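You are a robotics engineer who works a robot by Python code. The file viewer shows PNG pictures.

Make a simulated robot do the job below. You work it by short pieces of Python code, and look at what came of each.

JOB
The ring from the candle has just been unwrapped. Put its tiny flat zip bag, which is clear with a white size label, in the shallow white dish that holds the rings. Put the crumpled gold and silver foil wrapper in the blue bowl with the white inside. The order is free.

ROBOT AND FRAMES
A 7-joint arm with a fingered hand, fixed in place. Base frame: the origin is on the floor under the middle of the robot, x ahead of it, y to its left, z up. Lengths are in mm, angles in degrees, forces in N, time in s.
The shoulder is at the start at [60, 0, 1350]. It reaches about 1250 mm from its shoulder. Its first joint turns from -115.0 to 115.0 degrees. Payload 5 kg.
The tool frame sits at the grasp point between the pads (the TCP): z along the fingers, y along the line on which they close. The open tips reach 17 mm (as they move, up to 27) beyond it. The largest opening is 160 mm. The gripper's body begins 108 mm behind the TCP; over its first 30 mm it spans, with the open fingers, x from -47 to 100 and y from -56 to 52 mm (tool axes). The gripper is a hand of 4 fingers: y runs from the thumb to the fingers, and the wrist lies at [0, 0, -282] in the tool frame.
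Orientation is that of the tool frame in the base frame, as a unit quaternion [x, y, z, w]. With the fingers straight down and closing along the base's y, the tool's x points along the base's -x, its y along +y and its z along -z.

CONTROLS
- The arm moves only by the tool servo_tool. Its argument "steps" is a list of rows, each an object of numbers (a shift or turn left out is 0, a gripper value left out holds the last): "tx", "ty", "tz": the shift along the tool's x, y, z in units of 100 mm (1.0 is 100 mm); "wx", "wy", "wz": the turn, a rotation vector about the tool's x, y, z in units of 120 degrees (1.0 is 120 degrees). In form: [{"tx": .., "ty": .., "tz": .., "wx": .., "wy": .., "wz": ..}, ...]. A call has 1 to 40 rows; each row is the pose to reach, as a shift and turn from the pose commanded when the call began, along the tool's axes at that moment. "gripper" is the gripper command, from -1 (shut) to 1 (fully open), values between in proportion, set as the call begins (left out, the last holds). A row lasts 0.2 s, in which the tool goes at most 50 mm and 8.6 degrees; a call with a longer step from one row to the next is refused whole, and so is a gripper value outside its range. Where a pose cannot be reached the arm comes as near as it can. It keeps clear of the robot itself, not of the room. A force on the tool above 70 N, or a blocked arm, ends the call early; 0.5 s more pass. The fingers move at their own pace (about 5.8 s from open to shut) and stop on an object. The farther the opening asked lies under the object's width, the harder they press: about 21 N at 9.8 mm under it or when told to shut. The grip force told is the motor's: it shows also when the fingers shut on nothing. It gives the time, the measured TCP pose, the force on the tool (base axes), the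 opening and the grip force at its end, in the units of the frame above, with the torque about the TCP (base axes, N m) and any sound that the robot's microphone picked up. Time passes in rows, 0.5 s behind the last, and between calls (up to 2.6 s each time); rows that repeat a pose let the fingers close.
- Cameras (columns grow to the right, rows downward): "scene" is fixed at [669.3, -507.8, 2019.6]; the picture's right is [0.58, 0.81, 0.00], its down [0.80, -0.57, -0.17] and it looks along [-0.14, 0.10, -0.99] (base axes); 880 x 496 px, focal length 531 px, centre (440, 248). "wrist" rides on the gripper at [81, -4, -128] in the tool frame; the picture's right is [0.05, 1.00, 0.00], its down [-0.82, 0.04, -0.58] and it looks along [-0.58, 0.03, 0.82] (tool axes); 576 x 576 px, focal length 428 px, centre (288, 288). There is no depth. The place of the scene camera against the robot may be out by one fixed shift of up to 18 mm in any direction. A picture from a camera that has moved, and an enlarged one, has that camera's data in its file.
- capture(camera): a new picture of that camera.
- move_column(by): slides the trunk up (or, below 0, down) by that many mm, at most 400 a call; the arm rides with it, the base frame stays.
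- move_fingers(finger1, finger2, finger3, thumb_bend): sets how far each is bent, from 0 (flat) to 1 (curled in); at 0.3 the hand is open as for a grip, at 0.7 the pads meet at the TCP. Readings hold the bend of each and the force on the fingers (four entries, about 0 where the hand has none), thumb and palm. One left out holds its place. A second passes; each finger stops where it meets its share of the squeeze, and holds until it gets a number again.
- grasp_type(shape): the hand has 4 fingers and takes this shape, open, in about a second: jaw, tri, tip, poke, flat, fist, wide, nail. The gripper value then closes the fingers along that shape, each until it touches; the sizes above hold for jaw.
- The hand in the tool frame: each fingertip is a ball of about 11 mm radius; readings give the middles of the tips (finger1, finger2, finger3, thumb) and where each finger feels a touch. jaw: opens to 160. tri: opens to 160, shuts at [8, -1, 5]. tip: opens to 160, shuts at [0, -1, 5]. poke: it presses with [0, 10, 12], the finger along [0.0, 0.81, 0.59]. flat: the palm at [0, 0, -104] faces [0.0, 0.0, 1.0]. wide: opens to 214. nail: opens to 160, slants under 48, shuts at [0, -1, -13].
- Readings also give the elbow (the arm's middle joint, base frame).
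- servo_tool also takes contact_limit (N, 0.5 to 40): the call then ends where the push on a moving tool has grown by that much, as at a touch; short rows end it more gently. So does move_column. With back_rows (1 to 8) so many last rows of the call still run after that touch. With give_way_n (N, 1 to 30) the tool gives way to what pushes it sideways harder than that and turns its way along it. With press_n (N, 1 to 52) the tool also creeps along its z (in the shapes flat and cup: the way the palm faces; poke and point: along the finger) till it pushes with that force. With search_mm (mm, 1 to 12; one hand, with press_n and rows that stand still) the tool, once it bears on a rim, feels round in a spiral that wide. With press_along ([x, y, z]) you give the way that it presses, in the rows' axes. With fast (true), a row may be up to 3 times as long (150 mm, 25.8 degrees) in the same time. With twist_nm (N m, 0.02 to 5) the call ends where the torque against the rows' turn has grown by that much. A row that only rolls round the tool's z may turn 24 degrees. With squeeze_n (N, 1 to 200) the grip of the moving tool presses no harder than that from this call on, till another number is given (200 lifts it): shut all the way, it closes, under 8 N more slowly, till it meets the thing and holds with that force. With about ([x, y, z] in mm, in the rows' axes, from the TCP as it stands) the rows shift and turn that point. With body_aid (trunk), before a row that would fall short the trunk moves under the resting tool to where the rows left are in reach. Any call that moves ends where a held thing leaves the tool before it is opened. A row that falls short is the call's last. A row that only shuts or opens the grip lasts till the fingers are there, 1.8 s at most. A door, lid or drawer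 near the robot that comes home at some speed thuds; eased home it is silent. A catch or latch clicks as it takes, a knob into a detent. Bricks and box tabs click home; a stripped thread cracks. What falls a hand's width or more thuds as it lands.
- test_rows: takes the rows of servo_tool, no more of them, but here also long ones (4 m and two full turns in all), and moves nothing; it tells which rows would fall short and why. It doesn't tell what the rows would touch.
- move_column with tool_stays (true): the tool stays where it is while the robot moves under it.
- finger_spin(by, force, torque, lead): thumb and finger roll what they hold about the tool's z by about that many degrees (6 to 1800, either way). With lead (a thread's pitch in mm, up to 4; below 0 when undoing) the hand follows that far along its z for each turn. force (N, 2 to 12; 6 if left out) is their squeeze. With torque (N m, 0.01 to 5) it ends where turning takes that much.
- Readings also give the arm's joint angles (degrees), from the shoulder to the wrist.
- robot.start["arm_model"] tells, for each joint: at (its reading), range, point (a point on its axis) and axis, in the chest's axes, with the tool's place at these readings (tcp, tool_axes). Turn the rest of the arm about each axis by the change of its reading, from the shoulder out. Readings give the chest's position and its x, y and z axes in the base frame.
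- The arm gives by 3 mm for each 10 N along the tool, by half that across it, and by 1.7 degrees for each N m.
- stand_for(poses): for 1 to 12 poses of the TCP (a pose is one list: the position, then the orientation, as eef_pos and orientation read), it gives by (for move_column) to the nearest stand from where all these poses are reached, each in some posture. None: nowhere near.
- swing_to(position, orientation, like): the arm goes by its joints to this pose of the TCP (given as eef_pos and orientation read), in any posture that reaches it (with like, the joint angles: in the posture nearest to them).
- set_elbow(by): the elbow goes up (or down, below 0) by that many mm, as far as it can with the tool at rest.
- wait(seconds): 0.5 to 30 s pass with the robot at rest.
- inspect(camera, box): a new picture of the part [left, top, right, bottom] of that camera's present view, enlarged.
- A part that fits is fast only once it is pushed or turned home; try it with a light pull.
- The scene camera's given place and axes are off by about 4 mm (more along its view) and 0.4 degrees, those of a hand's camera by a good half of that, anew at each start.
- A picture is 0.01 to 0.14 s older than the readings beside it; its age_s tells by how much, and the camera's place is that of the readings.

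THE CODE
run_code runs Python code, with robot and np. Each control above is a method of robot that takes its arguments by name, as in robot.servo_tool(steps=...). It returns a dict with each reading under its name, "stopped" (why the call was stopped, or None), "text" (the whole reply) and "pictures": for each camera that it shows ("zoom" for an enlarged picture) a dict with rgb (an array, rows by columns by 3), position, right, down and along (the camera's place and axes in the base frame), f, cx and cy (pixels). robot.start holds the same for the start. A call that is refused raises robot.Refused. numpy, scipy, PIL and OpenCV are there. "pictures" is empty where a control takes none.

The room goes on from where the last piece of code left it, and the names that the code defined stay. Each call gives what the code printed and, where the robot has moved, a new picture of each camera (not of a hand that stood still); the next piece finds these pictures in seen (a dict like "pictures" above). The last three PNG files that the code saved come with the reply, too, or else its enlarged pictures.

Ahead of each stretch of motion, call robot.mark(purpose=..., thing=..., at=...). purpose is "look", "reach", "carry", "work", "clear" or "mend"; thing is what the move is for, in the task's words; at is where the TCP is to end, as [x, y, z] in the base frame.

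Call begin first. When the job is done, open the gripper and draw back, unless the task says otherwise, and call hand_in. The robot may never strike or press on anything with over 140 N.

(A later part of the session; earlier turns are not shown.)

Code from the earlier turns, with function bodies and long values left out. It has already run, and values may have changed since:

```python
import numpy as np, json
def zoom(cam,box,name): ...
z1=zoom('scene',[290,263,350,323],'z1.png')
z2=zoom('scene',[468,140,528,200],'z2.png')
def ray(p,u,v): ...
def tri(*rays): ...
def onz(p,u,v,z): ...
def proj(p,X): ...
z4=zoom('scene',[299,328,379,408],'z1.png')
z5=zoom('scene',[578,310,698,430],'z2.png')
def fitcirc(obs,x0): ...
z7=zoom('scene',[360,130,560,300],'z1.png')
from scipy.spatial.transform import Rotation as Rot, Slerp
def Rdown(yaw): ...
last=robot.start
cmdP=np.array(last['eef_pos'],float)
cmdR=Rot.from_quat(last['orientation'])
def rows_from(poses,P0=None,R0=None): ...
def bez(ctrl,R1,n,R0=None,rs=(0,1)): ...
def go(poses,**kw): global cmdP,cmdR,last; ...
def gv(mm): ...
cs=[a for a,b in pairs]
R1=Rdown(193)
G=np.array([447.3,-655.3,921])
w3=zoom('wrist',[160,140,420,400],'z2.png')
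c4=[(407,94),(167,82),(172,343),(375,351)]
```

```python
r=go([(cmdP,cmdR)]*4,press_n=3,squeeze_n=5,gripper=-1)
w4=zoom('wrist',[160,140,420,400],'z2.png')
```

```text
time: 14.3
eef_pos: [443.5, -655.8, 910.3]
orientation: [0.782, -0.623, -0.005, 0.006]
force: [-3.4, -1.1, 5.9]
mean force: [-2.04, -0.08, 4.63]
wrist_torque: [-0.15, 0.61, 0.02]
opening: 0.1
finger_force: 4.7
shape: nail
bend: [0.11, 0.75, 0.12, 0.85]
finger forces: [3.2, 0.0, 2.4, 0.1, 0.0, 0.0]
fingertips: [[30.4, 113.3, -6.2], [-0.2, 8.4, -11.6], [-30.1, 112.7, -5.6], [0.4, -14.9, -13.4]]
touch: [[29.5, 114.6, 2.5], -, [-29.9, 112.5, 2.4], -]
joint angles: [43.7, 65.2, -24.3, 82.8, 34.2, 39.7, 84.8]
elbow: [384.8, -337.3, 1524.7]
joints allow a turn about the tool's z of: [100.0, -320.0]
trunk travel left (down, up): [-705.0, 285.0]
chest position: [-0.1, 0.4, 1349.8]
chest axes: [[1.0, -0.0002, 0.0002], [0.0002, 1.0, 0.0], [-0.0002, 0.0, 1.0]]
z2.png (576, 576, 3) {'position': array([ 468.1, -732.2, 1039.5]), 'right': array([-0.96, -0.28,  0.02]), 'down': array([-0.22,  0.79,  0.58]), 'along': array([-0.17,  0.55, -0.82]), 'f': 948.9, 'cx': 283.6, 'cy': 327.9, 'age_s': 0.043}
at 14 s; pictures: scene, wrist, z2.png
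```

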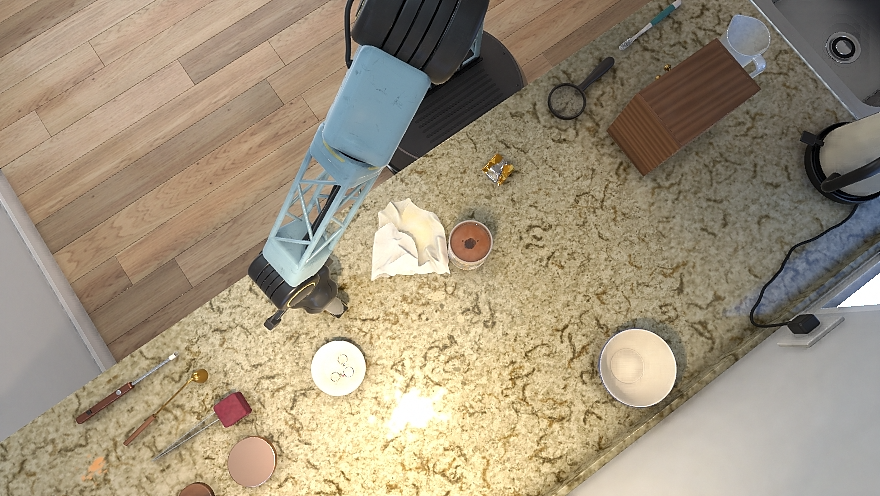

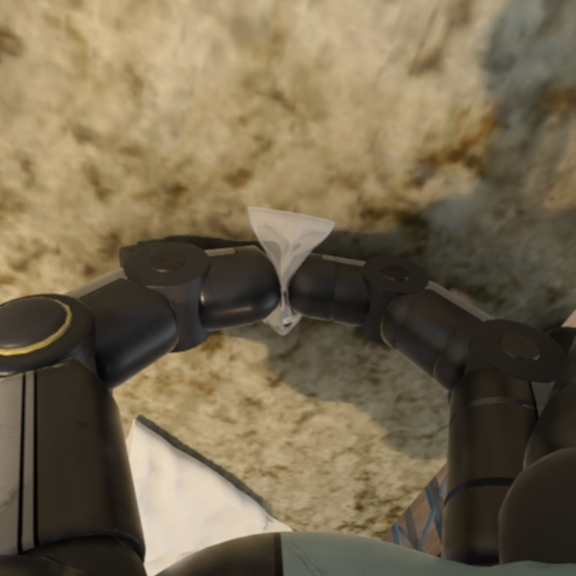

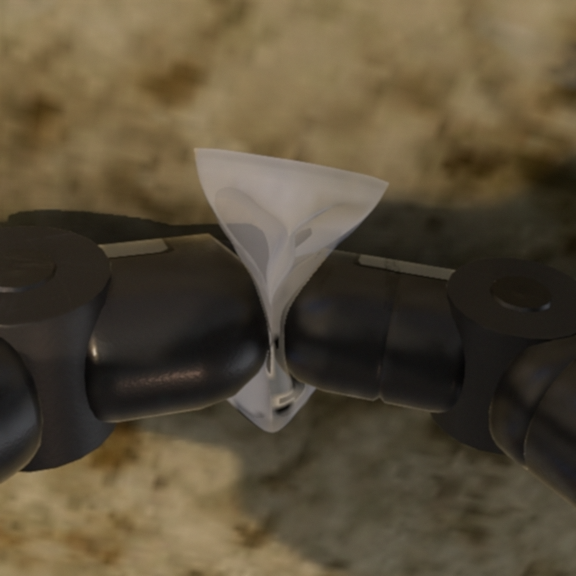

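```python
robot.mark(purpose='carry',thing='tiny flat zip bag',at=[446,-655,966])
P0=cmdP.copy()
r=go([(P0+[0,0,8*i],cmdR) for i in range(1,8)])
w4=zoom('wrist',[160,140,420,400],'z2.png')
```

```text
time: 16.2
eef_pos: [445.8, -655.6, 965.8]
orientation: [0.783, -0.622, -0.001, -0.002]
force: [0.4, -0.5, 0.2]
wrist_torque: [0.0, -0.02, -0.01]
opening: 0.1
finger_force: 4.8
shape: nail
bend: [0.22, 0.75, 0.23, 0.85]
finger forces: [0.0, 0.0, 0.1, 0.1, 0.0, 0.0]
fingertips: [[30.2, 100.0, 1.8], [-0.2, 8.4, -11.6], [-29.4, 100.6, 1.9], [0.4, -14.9, -13.4]]
joint angles: [43.4, 60.4, -25.2, 84.8, 33.5, 42.4, 84.5]
elbow: [376.5, -323.7, 1560.1]
joints allow a turn about the tool's z of: [100.0, -320.0]
trunk travel left (down, up): [-705.0, 285.0]
chest position: [0.4, -0.2, 1349.8]
chest axes: [[1.0, 0.0, -0.0002], [0.0, 1.0, 0.0004], [0.0002, -0.0004, 1.0]]
z2.png (576, 576, 3) {'position': array([ 467.1, -733.5, 1093.1]), 'right': array([-0.96, -0.28, -0.  ]), 'down': array([-0.23,  0.78,  0.58]), 'along': array([-0.16,  0.56, -0.81]), 'f': 948.9, 'cx': 283.6, 'cy': 327.9, 'age_s': 0.028}
at 16 s; pictures: scene, wrist, z2.png
```

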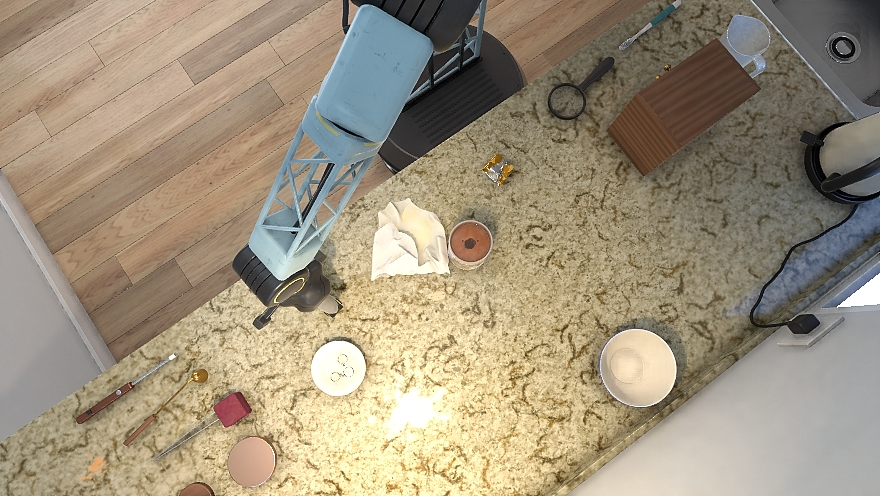

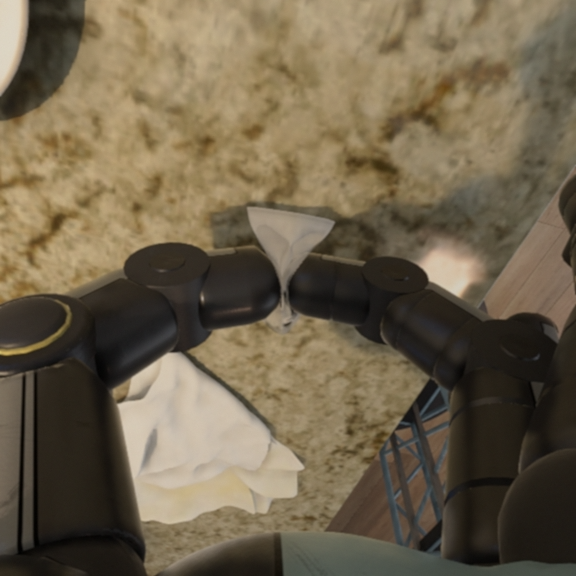

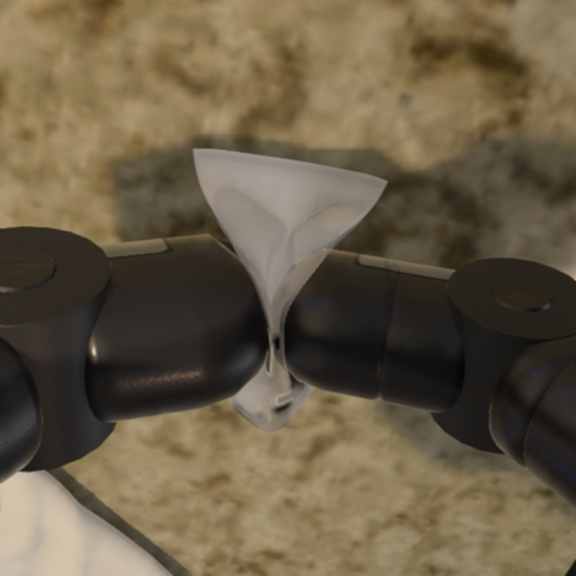

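```python
bag_true=np.array([onz(w3,*b,909.5) for b in c4]).mean(0)
bag_sc=np.array([onz(z1,*b,909.5) for b in cs]).mean(0)
off=bag_true-bag_sc;print(bag_true,bag_sc,off)
D=onz(z4,437,250,930)+off;print('dish',D)
# bag middle in the tool frame is about x=+2, y=-3
T=D-R1.apply([2,-2,0]);T[2]=955
robot.mark(purpose='carry',thing='tiny flat zip bag',at=[float(T[0]),float(T[1]),926])
r=go(bez([cmdP,cmdP+[50,-15,12],T+[-20,6,22],T],R1,12))
wd=robot.capture(camera='wrist')['pictures']['wrist']
```

```text
[ 448.66 -655.13  909.5 ] [ 446.4  -655.81  909.5 ] [2.26 0.68 0.  ]
dish [ 599.95 -705.67  930.  ]
time: 18.9
eef_pos: [599.7, -702.4, 955.5]
orientation: [0.782, -0.623, 0.003, -0.007]
force: [0.5, -0.8, 0.3]
wrist_torque: [-0.02, -0.01, -0.02]
opening: 0.1
finger_force: 5.6
shape: nail
bend: [0.22, 0.75, 0.23, 0.85]
finger forces: [0.1, 0.1, 0.0, 0.1, 0.0, 0.1]
fingertips: [[30.2, 100.0, 1.8], [-0.2, 8.4, -11.6], [-29.4, 100.6, 1.9], [0.4, -14.9, -13.4]]
joint angles: [40.9, 73.6, -27.1, 54.9, 32.1, 57.4, 99.4]
elbow: [417.8, -337.9, 1455.5]
joints allow a turn about the tool's z of: [80.0, -310.0]
trunk travel left (down, up): [-705.0, 285.0]
chest position: [0.3, -0.1, 1349.8]
chest axes: [[1.0, 0.0, -0.0001], [0.0, 1.0, 0.0004], [0.0001, -0.0004, 1.0]]
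at 19 s; pictures: scene, wrist
```

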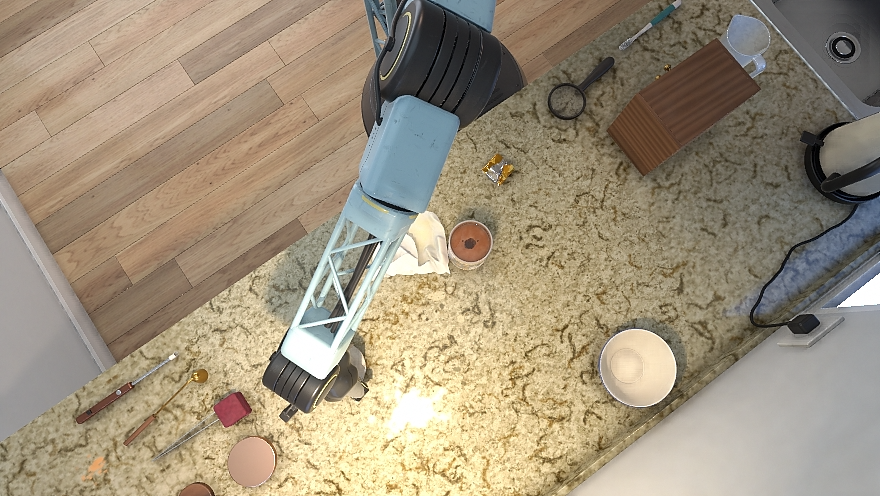

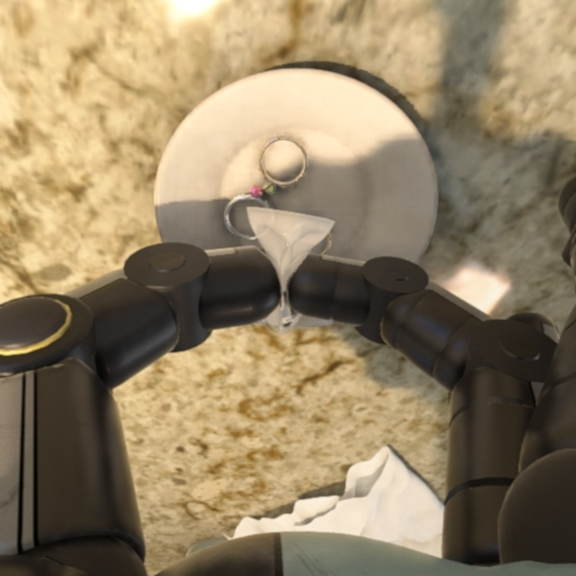

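```python
rim=[(155,205),(298,68),(438,205),(310,326),(200,107),(395,105)]
z4c=dict(z4);z4c['position']=z4['position']+off
print(fitcirc([(wd,rim),(z4c,[(267,250),(437,77),(606,245),(437,423)])],[600,-706,930,54]))
for a,b in [((466,294),(256,191)),((447,286),(269,188)),((416,302),(283,161))]:
    print(tri(ray(z4c,*a),ray(wd,*b)))
Rm=Rot.from_quat(last['orientation']);Pm=np.array(last['eef_pos'])
for uv in [(248,207),(334,222),(283,333)]:
    o,d=ray(wd,*uv);o=Rm.inv().apply(o-Pm);d=Rm.inv().apply(d);print([o+d*((zz-o[2])/d[2]) for zz in (0,-10)])
w5=zoom('wrist',[150,60,450,360],'z2.png')
```

```text
(array([ 599.02, -706.15,  928.68,   55.09]), np.float64(0.8498595470027794))
(array([ 616.5 , -708.52,  914.74]), [np.float64(0.34831038860380886), np.float64(0.3483103886039734)])
(array([ 611.27, -711.89,  916.13]), [np.float64(0.7648137096703784), np.float64(0.764813709670542)])
(array([ 609.03, -723.48,  913.4 ]), [np.float64(0.30442510296768294), np.float64(0.30442510296783265)])
[array([ 21.36, -14.97,   0.  ]), array([ 25.95, -14.21, -10.  ])]
[array([17.5 , 13.51,  0.  ]), array([ 22.39,  12.06, -10.  ])]
[array([-31.96,  -1.11,   0.  ]), array([-23.23,  -1.43, -10.  ])]
z2.png (576, 576, 3) {'position': array([ 621. , -780.6, 1084. ]), 'right': array([-0.96, -0.28, -0.01]), 'down': array([-0.23,  0.78,  0.58]), 'along': array([-0.15,  0.56, -0.82]), 'f': 822.4, 'cx': 265.0, 'cy': 437.8, 'age_s': 0.032}
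at 19 s; pictures: z2.png
```

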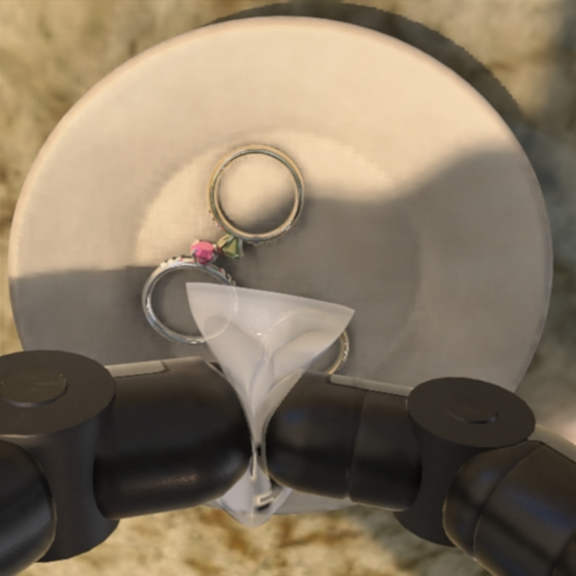

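```python
def sync():
    global cmdP,cmdR
    cmdP=np.array(last['eef_pos'],float);cmdR=Rot.from_quat(last['orientation'])
sync()
T=np.array([596.5,-705.8,925])
r=go(bez([cmdP,T+[0,0,12],T],R1,6))
if not r['stopped']:
    robot.mark(purpose='clear',thing='tiny flat zip bag',at=[596.5,-705.8,925])
    r=go([(cmdP,cmdR)]*2,gripper=gv(44))
w5=zoom('wrist',[130,110,450,430],'z2.png')
```

```text
time: 20.6
eef_pos: [597.3, -706.8, 925.6]
orientation: [0.782, -0.623, 0.005, 0.003]
force: [-0.2, -0.5, 0.6]
wrist_torque: [0.01, 0.02, -0.01]
opening: 0.1
finger_force: 5.3
shape: nail
bend: [0.22, 0.75, 0.23, 0.85]
finger forces: [0.0, 0.0, 0.0, 0.0, 0.0, 0.0]
fingertips: [[30.2, 100.0, 1.8], [-0.2, 8.4, -11.6], [-29.4, 100.6, 1.9], [0.4, -14.9, -13.4]]
joint angles: [41.1, 76.2, -27.1, 53.5, 32.1, 55.9, 99.8]
elbow: [419.4, -340.5, 1433.2]
joints allow a turn about the tool's z of: [80.0, -300.0]
trunk travel left (down, up): [-705.0, 285.0]
chest position: [0.3, 0.1, 1349.8]
chest axes: [[1.0, 0.0, 0.0], [0.0, 1.0, 0.0002], [0.0, -0.0002, 1.0]]
time: 22.6
eef_pos: [597.7, -706.8, 927.5]
orientation: [0.782, -0.623, 0.004, 0.001]
force: [0.4, 0.4, 2.2]
mean force: [-0.29, -0.17, 2.21]
wrist_torque: [0.0, -0.07, -0.02]
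opening: 39.9
finger_force: 0.9
shape: nail
bend: [0.13, 0.65, 0.12, 0.5]
finger forces: [0.0, 0.3, 0.0, 0.0, 2.3, 0.0]
fingertips: [[30.1, 111.7, -5.5], [-0.1, 30.5, -11.6], [-29.9, 113.4, -5.3], [-0.2, -33.0, -13.7]]
touch: [-, [0.0, 48.0, -8.4], -, [0.4, -50.7, -6.6]]
joint angles: [41.2, 76.1, -27.0, 53.5, 32.2, 55.9, 99.7]
elbow: [417.3, -339.7, 1433.2]
joints allow a turn about the tool's z of: [80.0, -300.0]
trunk travel left (down, up): [-705.0, 285.0]
chest position: [0.2, 0.2, 1349.8]
chest axes: [[1.0, 0.0001, 0.0], [-0.0001, 1.0, 0.0001], [0.0, -0.0001, 1.0]]
z2.png (576, 576, 3) {'position': array([ 619.5, -782.5, 1056.3]), 'right': array([-0.96, -0.27, -0.  ]), 'down': array([-0.23,  0.79,  0.57]), 'along': array([-0.15,  0.55, -0.82]), 'f': 771.0, 'cx': 284.4, 'cy': 320.4, 'age_s': 0.019}
at 23 s; pictures: scene, wrist, z2.png
```

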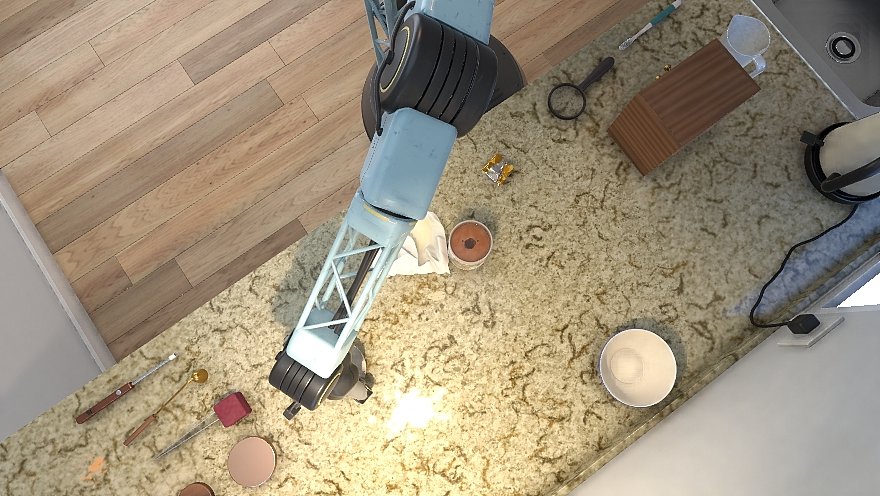

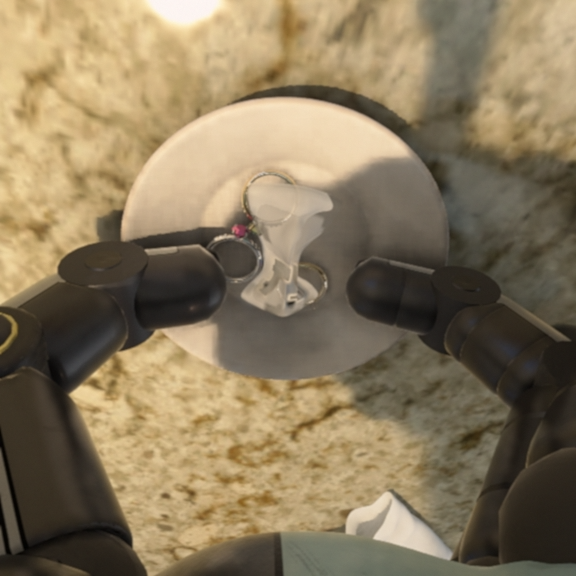

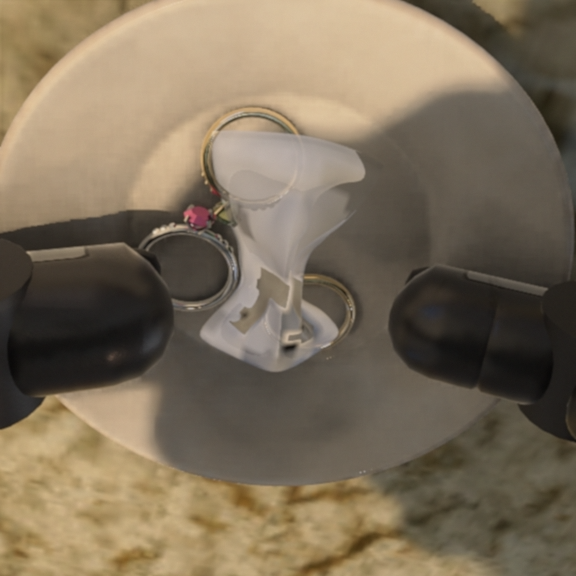

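```python
wp=seen['wrist']
Rm=Rot.from_quat(last['orientation']);Pm=np.array(last['eef_pos'])
def tl(uv,x):
    o,d=ray(wp,*uv);o=Rm.inv().apply(o-Pm);d=Rm.inv().apply(d);return o+d*((x-o[0])/d[0])
print('shut DIP',tl((395,272),11),'PIP',tl((517,346),12),'thumb IP',tl((167,262),13))
print('40 DIP',tl((467,283),11),'thumb IP',tl((103,263),13))
z5c=dict(z5);z5c['position']=z5['position']+off
print(onz(z5c,396,231,915))
for z in (965,975,985):print(onz(z5c,441,239,z))
z2c=dict(z2);z2c['position']=z2['position']+off
F=np.array([onz(z2c,*a,916) for a in [(298,254),(434,111),(580,238),(446,383)]]);print(F,F.mean(0))
z7c=dict(z7);z7c['position']=z7['position']+off
for z in (990,1010,1030):print('candle top',onz(z7c,471,326,z))
print('candle foot',onz(z7c,461,353,908))
```

```text
shut DIP [ 11.    31.14 -19.65] PIP [ 12.    53.86 -51.99] thumb IP [ 13.   -36.24 -22.89]
40 DIP [ 11.    51.69 -23.94] thumb IP [ 13.   -53.76 -24.93]
[ 935.33 -227.46  915.  ]
[ 938.5  -225.23  965.  ]
[ 935.96 -227.9   975.  ]
[ 933.43 -230.57  985.  ]
[[ 429.61 -226.57  916.  ]
 [ 418.75 -174.29  916.  ]
 [ 468.89 -163.85  916.  ]
 [ 480.14 -215.82  916.  ]] [ 449.35 -195.13  916.  ]
candle top [ 551.76 -347.73  990.  ]
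candle top [ 554.09 -350.83 1010.  ]
candle top [ 556.42 -353.93 1030.  ]
candle foot [ 554.16 -352.7   908.  ]
at 23 s; pictures: none, as the robot has not moved
```

```python
def path(pts,R1,n,R0=None):
    R0=cmdR if R0 is None else R0
    from scipy.interpolate import BSpline
    pts=np.array(pts,float);k=min(3,len(pts)-1)
    kn=np.r_[[0]*k,np.linspace(0,1,len(pts)-k+1),[1]*k]
    P=BSpline(kn,pts,k)(np.linspace(0,1,800))
    L=np.r_[0,np.cumsum(np.linalg.norm(np.diff(P,axis=0),axis=1))]
    sl=Slerp([0,1],Rot.concatenate([R0,R1]))
    v=np.minimum(1,np.minimum(np.arange(1,n+1),np.arange(n,0,-1))/5);s=np.cumsum(v)/v.sum()
    return [(np.array([np.interp(q*L[-1],L,P[:,j]) for j in range(3)]),sl(min(1,float(q)))) for q in s]
R2=Rdown(192)
A=np.array([449,-195,975.])
ps=path([cmdP,cmdP+[0,0,60],[590,-690,1050],[470,-450,1075],[449,-230,1070],A+[0,0,50],A],R2,23)
for p,_ in ps[::2]:print(p)
print(robot.test_rows(steps=rows_from(ps))['text'])
robot.mark(purpose='reach',thing='crumpled gold and silver foil wrapper',at=[449,-195,975])
r=go(ps)
f1=zoom('wrist',[200,105,370,275],'z1.png')
d1=zoom('scene',[299,328,379,408],'z2.png')
```

```text
[ 596.48 -705.76  932.1 ]
[ 595.51 -703.57  967.51]
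[ 583.24 -677.7  1022.81]
[ 554.65 -619.28 1049.94]
[ 525.28 -555.75 1061.75]
[ 498.87 -490.15 1067.99]
[ 477.83 -422.42 1071.07]
[ 463.42 -352.91 1070.93]
[ 454.6  -282.77 1064.77]
[ 449.82 -217.32 1040.06]
[ 449.01 -196.29  996.25]
[ 449. -195.  975.]
every row is in reach
fingertips at the last pose, as now bent (base frame): [[345.0, -248.0, 978.0], [419.0, -202.0, 985.0], [332.0, -190.0, 978.0], [481.0, -189.0, 987.0]]
time: 27.7
eef_pos: [448.0, -195.3, 972.3]
orientation: [0.78, -0.626, 0.001, 0.0]
force: [0.9, 0.9, -1.1]
wrist_torque: [-0.02, 0.02, 0.01]
opening: 41.9
finger_force: 0.1
shape: nail
bend: [0.01, 0.63, 0.01, 0.5]
finger forces: [0.0, 0.1, 0.1, 0.0, 0.1, 0.0]
fingertips: [[30.1, 125.2, -15.0], [0.4, 32.0, -11.3], [-29.8, 125.9, -15.2], [-0.1, -34.5, -13.8]]
joint angles: [18.4, 39.7, -9.1, 135.6, 49.0, 7.6, 93.4]
elbow: [392.0, -118.8, 1708.1]
joints allow a turn about the tool's z of: [100.0, -360.0]
trunk travel left (down, up): [-705.0, 285.0]
chest position: [0.2, 0.4, 1349.8]
chest axes: [[1.0, 0.0001, 0.0], [-0.0001, 1.0, 0.0], [0.0, 0.0, 1.0]]
z1.png (576, 576, 3) {'position': array([ 468.3, -272.8, 1101.5]), 'right': array([-0.96, -0.27, -0.  ]), 'down': array([-0.22,  0.79,  0.58]), 'along': array([-0.15,  0.56, -0.82]), 'f': 1451.2, 'cx': 298.2, 'cy': 620.0, 'age_s': 0.042}
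z2.png (496, 880, 3) {'position': array([ 669.3, -507.8, 2019.6]), 'right': array([0.58, 0.81, 0.  ]), 'down': array([ 0.8 , -0.57, -0.17]), 'along': array([-0.14,  0.1 , -0.99]), 'f': 3293.2, 'cx': 1066.2, 'cy': -496.0, 'age_s': 0.029}
at 28 s; pictures: scene, wrist, z1.png, z2.png
```

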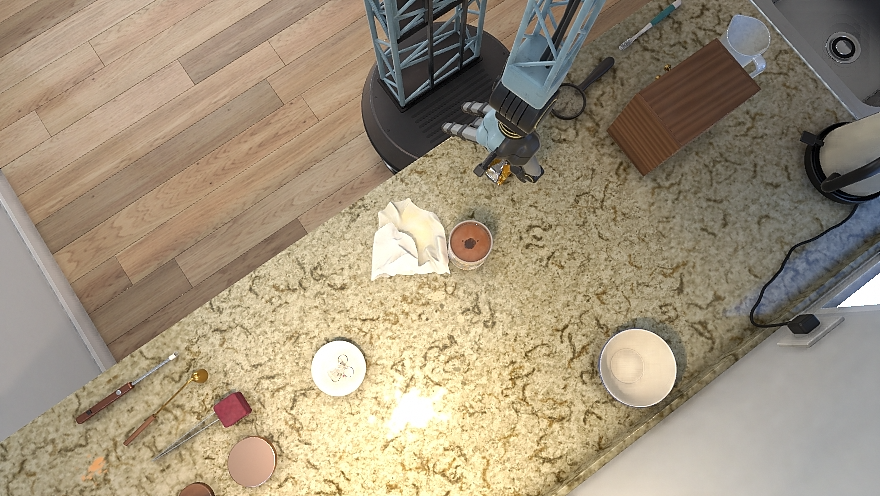

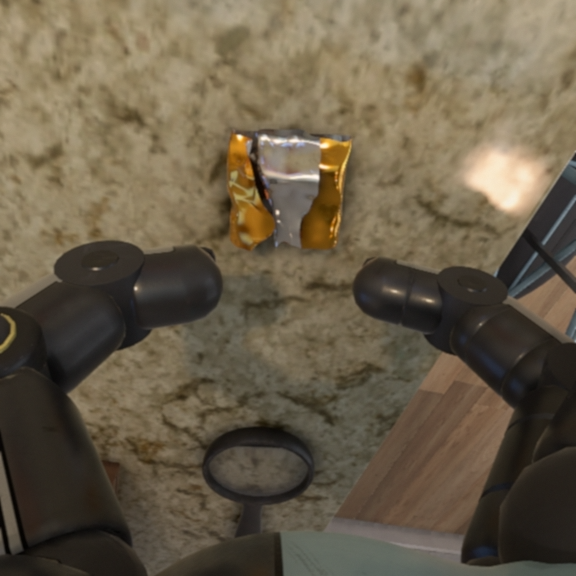

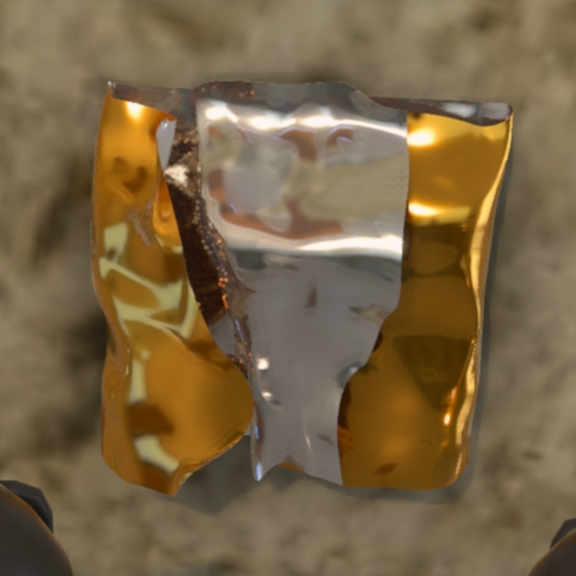

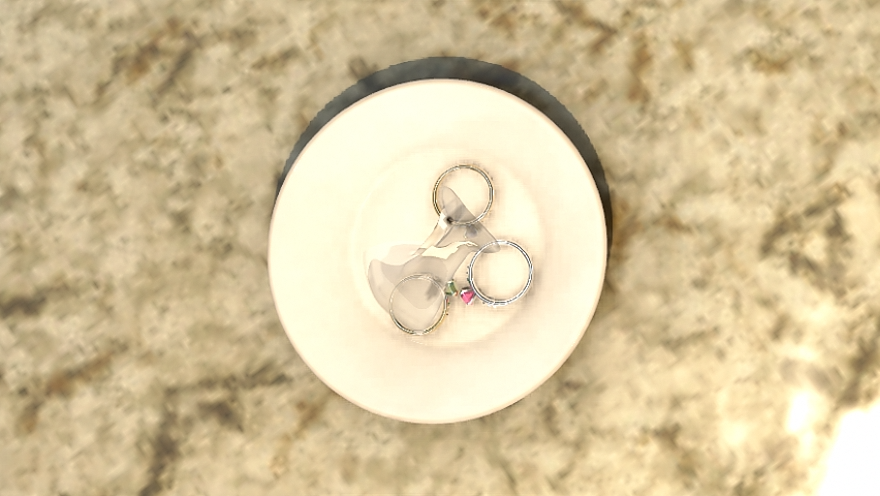

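```python
for nm,a,b in [('silver tip',(519,180),(258,481)),('gold corner',(555,202),(175,496)),('gold/silver far',(482,149),(342,486)),('gold/silver near',(339,282),(407,112)),('corner -x-y',(298,252),(512,110)),('corner +x-y',(446,382),(109,88)),('gold -x+y',(434,112),(460,482))]:
    X,e=tri(ray(z2c,*a),ray(f1,*b));print(nm,X,np.array(e))
for z in (913,917):
    E=np.array([onz(f1,*uv,z) for uv in [(107,95),(91,250),(108,330),(101,450),(513,115),(492,240),(481,340),(468,465)]])
    print(z,R2.inv().apply(E-[449,-195,z])[:,:2].T)
```

```text
silver tip [ 445.36 -165.15  908.85] [0.11 0.11]
gold corner [ 457.24 -163.29  915.91] [0.04 0.04]
gold/silver far [ 433.07 -168.43  910.17] [0.14 0.14]
gold/silver near [ 440.08 -221.55  906.89] [1.52 1.52]
corner -x-y [ 457.57 -260.07 1048.16] [0.65 0.65]
corner +x-y [ 478.39 -214.21  905.99] [1.17 1.17]
gold -x+y [ 415.77 -171.62  906.12] [0.93 0.93]
913 [[ 27.17   6.62  -4.83 -23.85  27.8   11.27  -3.17 -23.06]
 [-24.11 -26.59 -24.48 -25.8   27.57  27.15  27.59  28.3 ]]
917 [[ 28.29   8.18  -3.03 -21.64  28.91  12.73  -1.41 -20.87]
 [-23.65 -26.08 -24.02 -25.31  26.93  26.52  26.95  27.65]]
at 28 s; pictures: none, as the robot has not moved
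```

```python
G=np.array([449,-195,926.])+R2.apply([2,1.5,0]);print(G)
sync()
ps=bez([cmdP,G+[0,0,20],G],R2,7)
print(robot.test_rows(steps=rows_from(ps+[(G-[0,0,20],R2)]))['text'])
robot.mark(purpose='reach',thing='crumpled gold and silver foil wrapper',at=[float(G[0]),float(G[1]),910])
r=go(ps,gripper=gv(60))
f2=zoom('wrist',[140,110,440,410],'z1.png')
```

```text
[ 447.95 -197.27  926.  ]
every row is in reach
fingertips at the last pose, as now bent (base frame): [[332.0, -252.0, 922.0], [417.0, -204.0, 918.0], [320.0, -194.0, 921.0], [482.0, -191.0, 921.0]]
time: 29.5
eef_pos: [449.0, -196.9, 925.5]
orientation: [0.774, -0.633, 0.0, 0.001]
force: [-0.4, -0.2, 0.6]
wrist_torque: [-0.03, -0.01, 0.05]
opening: 60.7
finger_force: 0.1
shape: nail
bend: [0.01, 0.56, 0.01, 0.42]
finger forces: [0.0, 0.0, 0.0, 0.1, 0.1, 0.0]
fingertips: [[30.1, 125.2, -15.0], [0.1, 41.2, -2.2], [-29.8, 125.9, -15.2], [-0.7, -43.1, -5.4]]
joint angles: [25.8, 45.7, -1.2, 133.7, 50.7, 1.0, 91.2]
elbow: [408.4, -170.7, 1669.7]
joints allow a turn about the tool's z of: [190.0, -360.0]
trunk travel left (down, up): [-705.0, 285.0]
chest position: [0.3, 0.4, 1349.8]
chest axes: [[1.0, 0.0, -0.0001], [0.0, 1.0, 0.0], [0.0001, 0.0, 1.0]]
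z1.png (576, 576, 3) {'position': array([ 468.3, -275.8, 1054.6]), 'right': array([-0.97, -0.25,  0.  ]), 'down': array([-0.2 ,  0.79,  0.58]), 'along': array([-0.14,  0.56, -0.82]), 'f': 822.4, 'cx': 284.2, 'cy': 341.8, 'age_s': 0.044}
at 30 s; pictures: scene, wrist, z1.png
```

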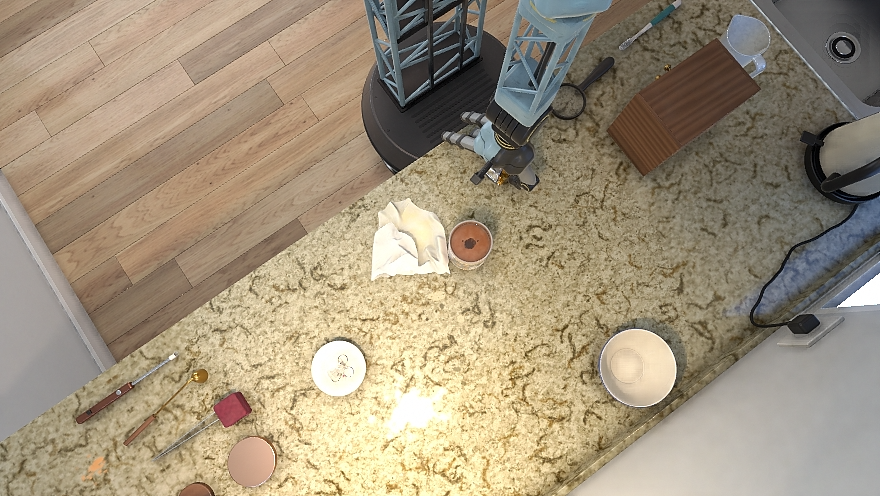

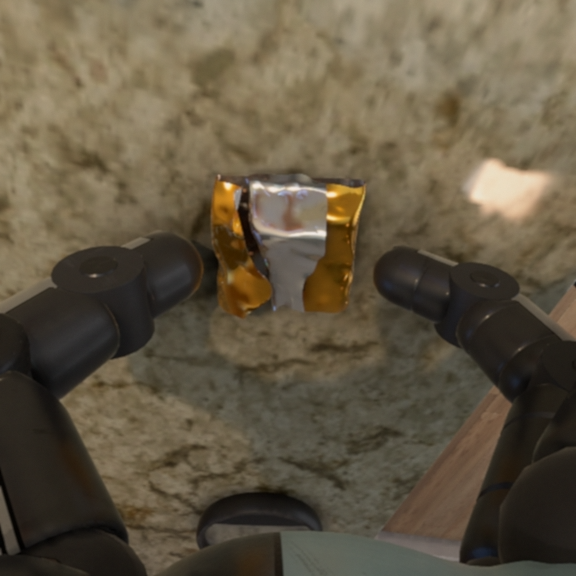

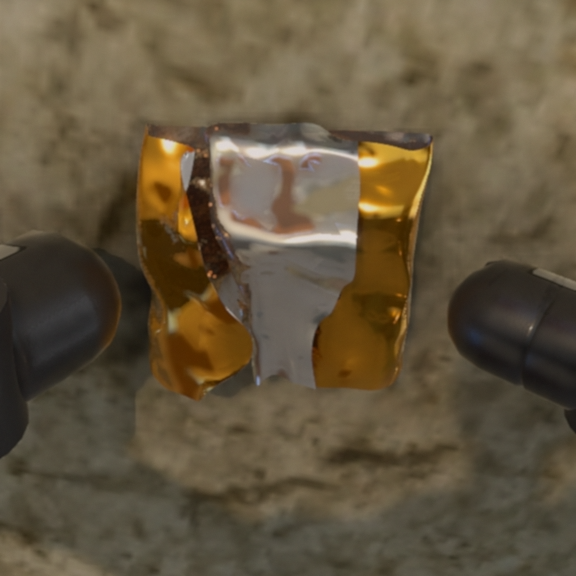

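```python
G=cmdP+[1,0,0]
r=go([(np.r_[G[:2],z],R2) for z in (922,919.5,918.3)])
if not r['stopped']:
    r=go([(np.r_[G[:2],z],R2) for z in (914,911,909.3)],gripper=gv(46))
    r=go([(cmdP,cmdR)]*3,press_n=3)
f2=zoom('wrist',[140,110,440,410],'z1.png')
```

```text
time: 30.5
eef_pos: [449.5, -196.5, 919.7]
orientation: [0.775, -0.632, 0.002, 0.0]
force: [0.6, 1.9, 5.7]
wrist_torque: [0.09, -0.2, 0.03]
opening: 60.3
finger_force: 0.2
shape: nail
bend: [0.01, 0.56, 0.01, 0.42]
finger forces: [0.0, 0.0, 0.1, 0.0, 4.9, 0.0]
fingertips: [[30.1, 125.2, -15.0], [0.1, 41.2, -2.2], [-29.8, 125.9, -15.2], [-0.7, -43.1, -5.4]]
touch: [-, -, -, [-0.6, -42.8, 10.2]]
joint angles: [27.2, 46.5, 0.3, 133.4, 50.6, -0.2, 90.9]
elbow: [410.9, -177.0, 1665.0]
joints allow a turn about the tool's z of: [190.0, -360.0]
trunk travel left (down, up): [-705.0, 285.0]
chest position: [0.2, 0.5, 1349.9]
chest axes: [[1.0, 0.0001, 0.0], [-0.0001, 1.0, -0.0001], [0.0, 0.0001, 1.0]]
time: 31.5
eef_pos: [450.8, -197.1, 911.6]
orientation: [0.774, -0.633, 0.002, 0.0]
force: [0.8, -0.5, 3.3]
wrist_torque: [0.04, -0.11, 0.0]
opening: 45.4
finger_force: 4.0
shape: nail
bend: [0.05, 0.65, 0.05, 0.5]
finger forces: [0.1, 0.1, 0.0, 0.1, 4.2, 0.0]
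fingertips: [[29.8, 121.1, -12.4], [-0.1, 30.2, -13.2], [-30.4, 121.1, -12.4], [-0.4, -36.4, -11.8]]
touch: [-, -, -, [-1.2, -28.7, 1.0]]
joint angles: [27.9, 47.8, 1.1, 132.9, 50.5, -1.1, 90.8]
elbow: [412.3, -186.2, 1651.7]
joints allow a turn about the tool's z of: [120.0, -360.0]
trunk travel left (down, up): [-705.0, 285.0]
chest position: [0.1, 0.6, 1349.9]
chest axes: [[1.0, -0.0001, 0.0001], [0.0001, 1.0, -0.0002], [-0.0001, 0.0002, 1.0]]
time: 32.8
eef_pos: [449.4, -196.3, 910.2]
orientation: [0.775, -0.633, -0.001, 0.001]
force: [-0.5, -0.5, 0.4]
mean force: [-0.2, -0.31, 1.8]
wrist_torque: [-0.06, 0.08, 0.01]
opening: 33.9
finger_force: 0.2
shape: nail
bend: [0.06, 0.68, 0.04, 0.5]
finger forces: [0.3, 0.0, 0.0, 0.0, 0.1, 0.0]
fingertips: [[29.8, 117.2, -8.4], [0.4, 25.9, -11.5], [-29.3, 122.3, -11.7], [-0.3, -33.5, -13.5]]
touch: [[29.7, 118.1, 1.5], -, -, -]
joint angles: [27.3, 47.8, 0.6, 132.8, 50.7, -0.8, 90.9]
elbow: [417.5, -182.7, 1653.0]
joints allow a turn about the tool's z of: [120.0, -360.0]
trunk travel left (down, up): [-705.0, 285.0]
chest position: [0.2, 0.3, 1349.8]
chest axes: [[1.0, 0.0, 0.0], [0.0, 1.0, 0.0], [0.0, 0.0, 1.0]]
z1.png (576, 576, 3) {'position': array([ 470.1, -276. , 1038.7]), 'right': array([-0.97, -0.25,  0.  ]), 'down': array([-0.2 ,  0.79,  0.58]), 'along': array([-0.15,  0.56, -0.82]), 'f': 822.4, 'cx': 284.2, 'cy': 341.8, 'age_s': 0.031}
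at 33 s; pictures: scene, wrist, z1.png
```

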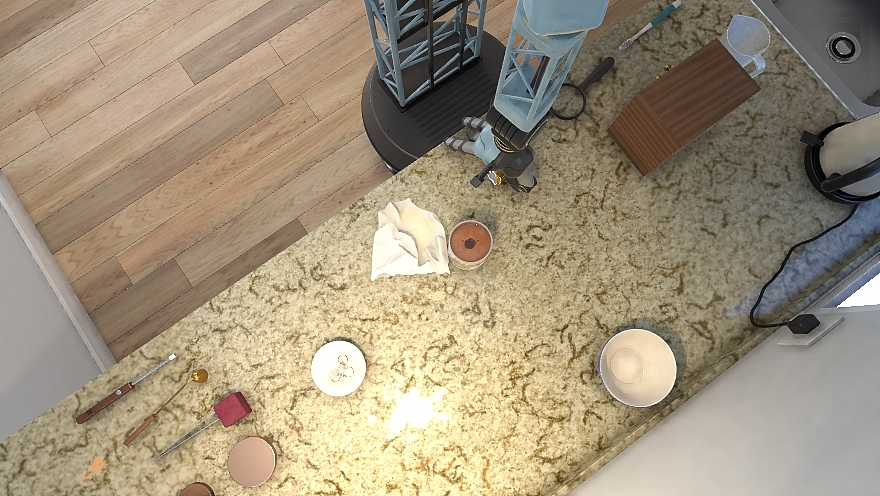

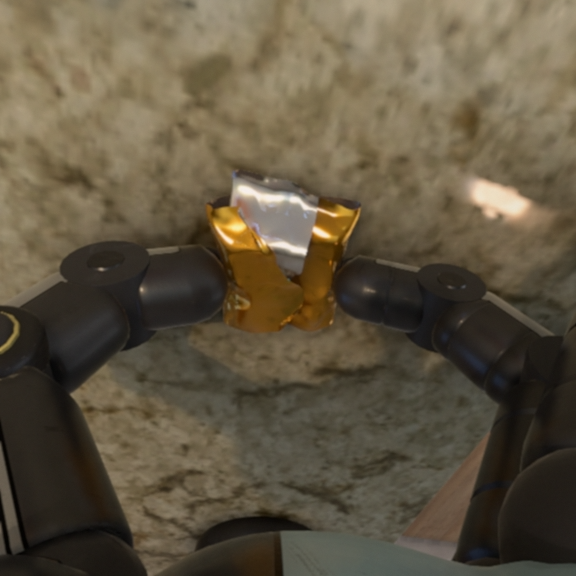

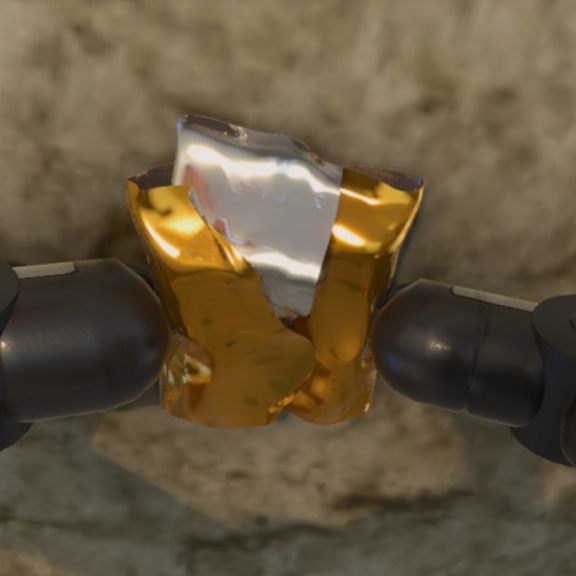

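```python
r=go([(cmdP,cmdR)]*3,press_n=3,squeeze_n=5,gripper=-1)
f2=zoom('wrist',[140,110,440,410],'z1.png')
```

```text
time: 34.3
eef_pos: [448.0, -196.2, 911.0]
orientation: [0.775, -0.632, -0.006, 0.008]
force: [-3.2, -0.9, 5.6]
mean force: [-2.72, -0.57, 5.48]
wrist_torque: [-0.17, 0.59, -0.06]
opening: 14.2
finger_force: 4.7
shape: nail
bend: [0.12, 0.74, 0.1, 0.56]
finger forces: [3.4, 0.0, 2.0, 0.0, 0.0, 0.1]
fingertips: [[30.1, 112.3, -6.2], [-0.6, 12.9, -13.7], [-29.8, 114.4, -6.2], [-0.3, -21.8, -14.7]]
touch: [[29.6, 113.5, 3.8], -, [-29.9, 114.3, 3.4], -]
joint angles: [24.9, 47.8, -1.7, 132.6, 51.3, 0.6, 91.1]
elbow: [419.6, -166.7, 1653.4]
joints allow a turn about the tool's z of: [120.0, -360.0]
trunk travel left (down, up): [-705.0, 285.0]
chest position: [-0.1, 0.3, 1349.8]
chest axes: [[1.0, -0.0001, 0.0002], [0.0001, 1.0, 0.0001], [-0.0002, -0.0001, 1.0]]
z1.png (576, 576, 3) {'position': array([ 470. , -274.8, 1039.2]), 'right': array([-0.97, -0.25,  0.02]), 'down': array([-0.19,  0.79,  0.58]), 'along': array([-0.16,  0.55, -0.82]), 'f': 822.4, 'cx': 284.2, 'cy': 341.8, 'age_s': 0.04}
at 35 s; pictures: scene, wrist, z1.png
```

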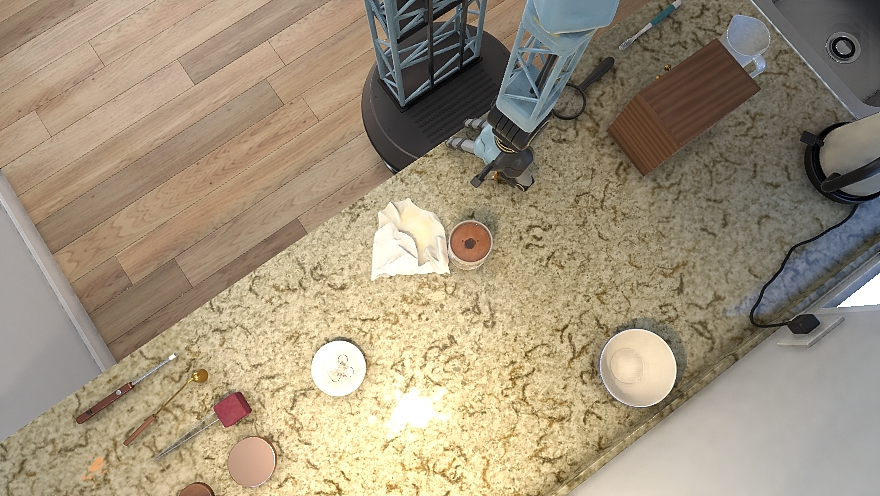

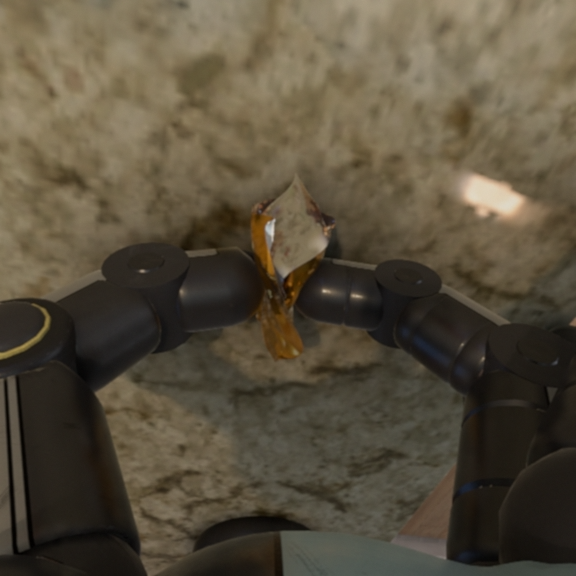

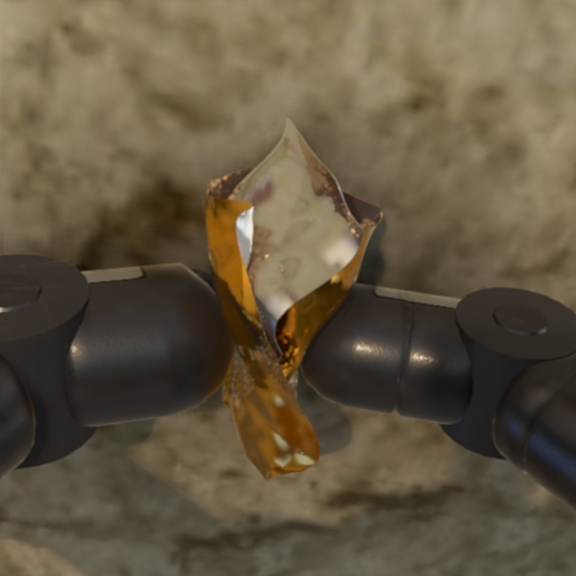

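```python
robot.mark(purpose='carry',thing='crumpled gold and silver foil wrapper',at=[449,-196,962])
P0=cmdP.copy()
r=go([(P0+[0,0,dz],cmdR) for dz in (1,3,6,12,20,28,36,44,52)])
f2=zoom('wrist',[140,110,440,410],'z1.png')
```

```text
time: 37.1
eef_pos: [448.2, -197.6, 963.3]
orientation: [0.775, -0.633, 0.001, 0.0]
force: [0.0, -0.1, -0.2]
wrist_torque: [0.02, -0.03, -0.01]
opening: 0.0
finger_force: 4.7
shape: nail
bend: [0.23, 0.75, 0.14, 0.86]
finger forces: [0.0, 0.0, 0.1, 0.0, 0.0, 0.1]
fingertips: [[29.7, 100.3, 2.3], [0.3, 8.4, -10.8], [-29.7, 108.1, -1.1], [0.4, -14.1, -14.1]]
joint angles: [20.0, 41.0, -7.6, 135.2, 50.7, 6.4, 92.2]
elbow: [397.0, -128.2, 1700.2]
joints allow a turn about the tool's z of: [110.0, -360.0]
trunk travel left (down, up): [-705.0, 285.0]
chest position: [0.4, 0.3, 1349.9]
chest axes: [[1.0, 0.0, -0.0001], [0.0, 1.0, 0.0001], [0.0001, -0.0001, 1.0]]
z1.png (576, 576, 3) {'position': array([ 467.1, -276.7, 1090.6]), 'right': array([-0.97, -0.25, -0.  ]), 'down': array([-0.2 ,  0.79,  0.58]), 'along': array([-0.14,  0.56, -0.82]), 'f': 822.4, 'cx': 284.2, 'cy': 341.8, 'age_s': 0.046}
at 37 s; pictures: scene, wrist, z1.png
```

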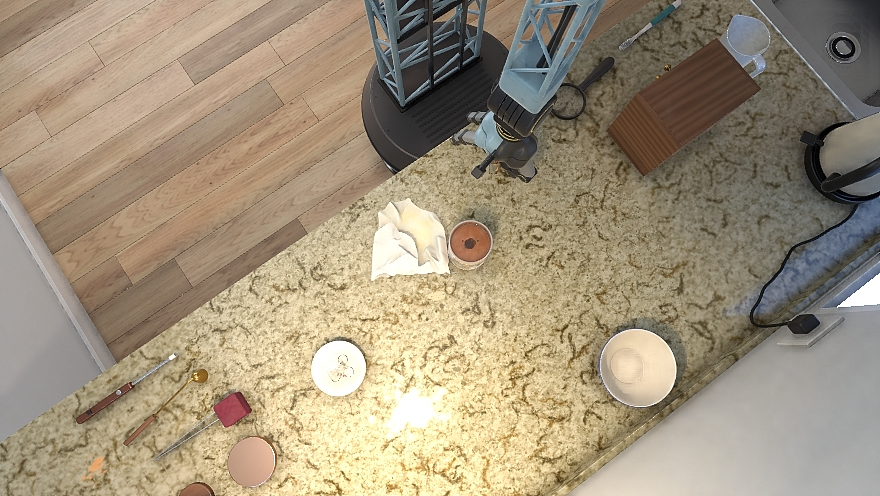

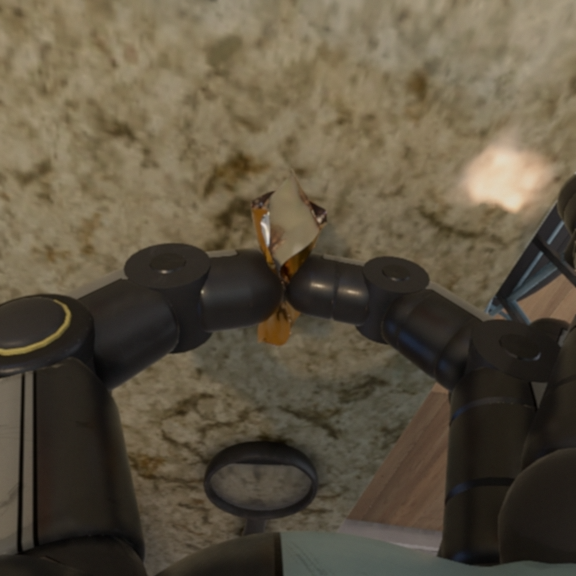

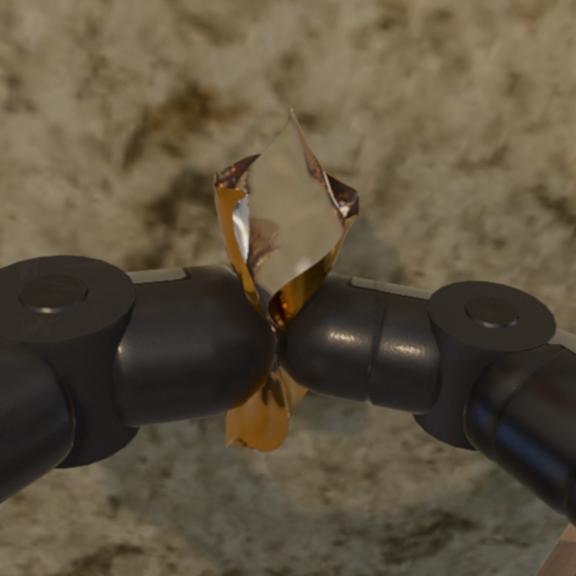

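```python
sync()
wp=seen['wrist'];Rm=cmdR;Pm=cmdP
print('thumb MCP',tl((14,321),16),tl((70,315),16),'IP',tl((167,263),13),'PIP',tl((517,346),12),tl((563,355),12))
b1=zoom('scene',[560,290,760,470],'z1.png')
b1c=dict(b1);b1c['position']=b1['position']+off
for uv in [(400,490),(880,115)]:print('splash foot',onz(z5c,*uv,908))
for z in (960,1008):
    for uv in [(440,493),(880,150),(490,496),(880,190)]:print(z,uv,onz(z5c,*uv,z))
for yaw in (90,120,140,160,192,215,230):
    Rr=Rdown(yaw)
    ps=path([cmdP,cmdP+[20,0,70],[700,-210,1060],[920,-228,1060],[926,-228,1010]],Rr,20)+[(np.array([926,-228,950.]),Rr)]
    print(yaw,robot.test_rows(steps=rows_from(ps))['text'].split('\n')[0])
```

```text
thumb MCP [ 16.   -61.38 -52.75] [ 16.   -50.09 -49.9 ] IP [ 13.   -34.67 -21.1 ] PIP [ 12.    56.62 -50.32] [ 12.    66.68 -52.91]
z1.png (496, 880, 3) {'position': array([ 669.3, -507.8, 2019.6]), 'right': array([0.58, 0.81, 0.  ]), 'down': array([ 0.8 , -0.57, -0.17]), 'along': array([-0.14,  0.1 , -0.99]), 'f': 1463.6, 'cx': -166.2, 'cy': -115.7, 'age_s': 0.037}
splash foot [1033.96 -301.34  908.  ]
splash foot [1032.95    6.75  908.  ]
960 (440, 493) [1028.77 -296.73  960.  ]
960 (880, 150) [1028.47  -28.09  960.  ]
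960 (490, 496) [1043.21 -278.73  960.  ]
960 (880, 190) [1042.58  -40.36  960.  ]
1008 (440, 493) [1012.59 -306.26 1008.  ]
1008 (880, 150) [1012.3   -49.79 1008.  ]
1008 (490, 496) [1026.38 -289.08 1008.  ]
1008 (880, 190) [1025.77  -61.5  1008.  ]
90 would fall short: row 13, 14, 15, 16, 17, 18, 19, 20, 21 (row 13: joint 7 at its end (1 is at the shoulder); short by 10.0 mm and 2.0 degrees; another posture of the arm reaches the last pose; with body_aid the robot looks for a place from which the rows are in reach)
120 would fall short: row 16, 17, 18, 19, 20, 21 (row 16: joint 7 at its end (1 is at the shoulder); short by 31.0 mm and 4.0 degrees; another posture of the arm reaches the last pose; with body_aid the robot looks for a place from which the rows are in reach)
140 would fall short: row 18, 19, 20, 21 (row 18: joint 7 at its end (1 is at the shoulder); short by 7.0 mm and 1.0 degrees; another posture of the arm reaches the last pose; with body_aid the robot looks for a place from which the rows are in reach)
160 every row is in reach
192 every row is in reach
215 every row is in reach
230 every row is in reach
at 38 s; pictures: scene, wrist, z1.png
```

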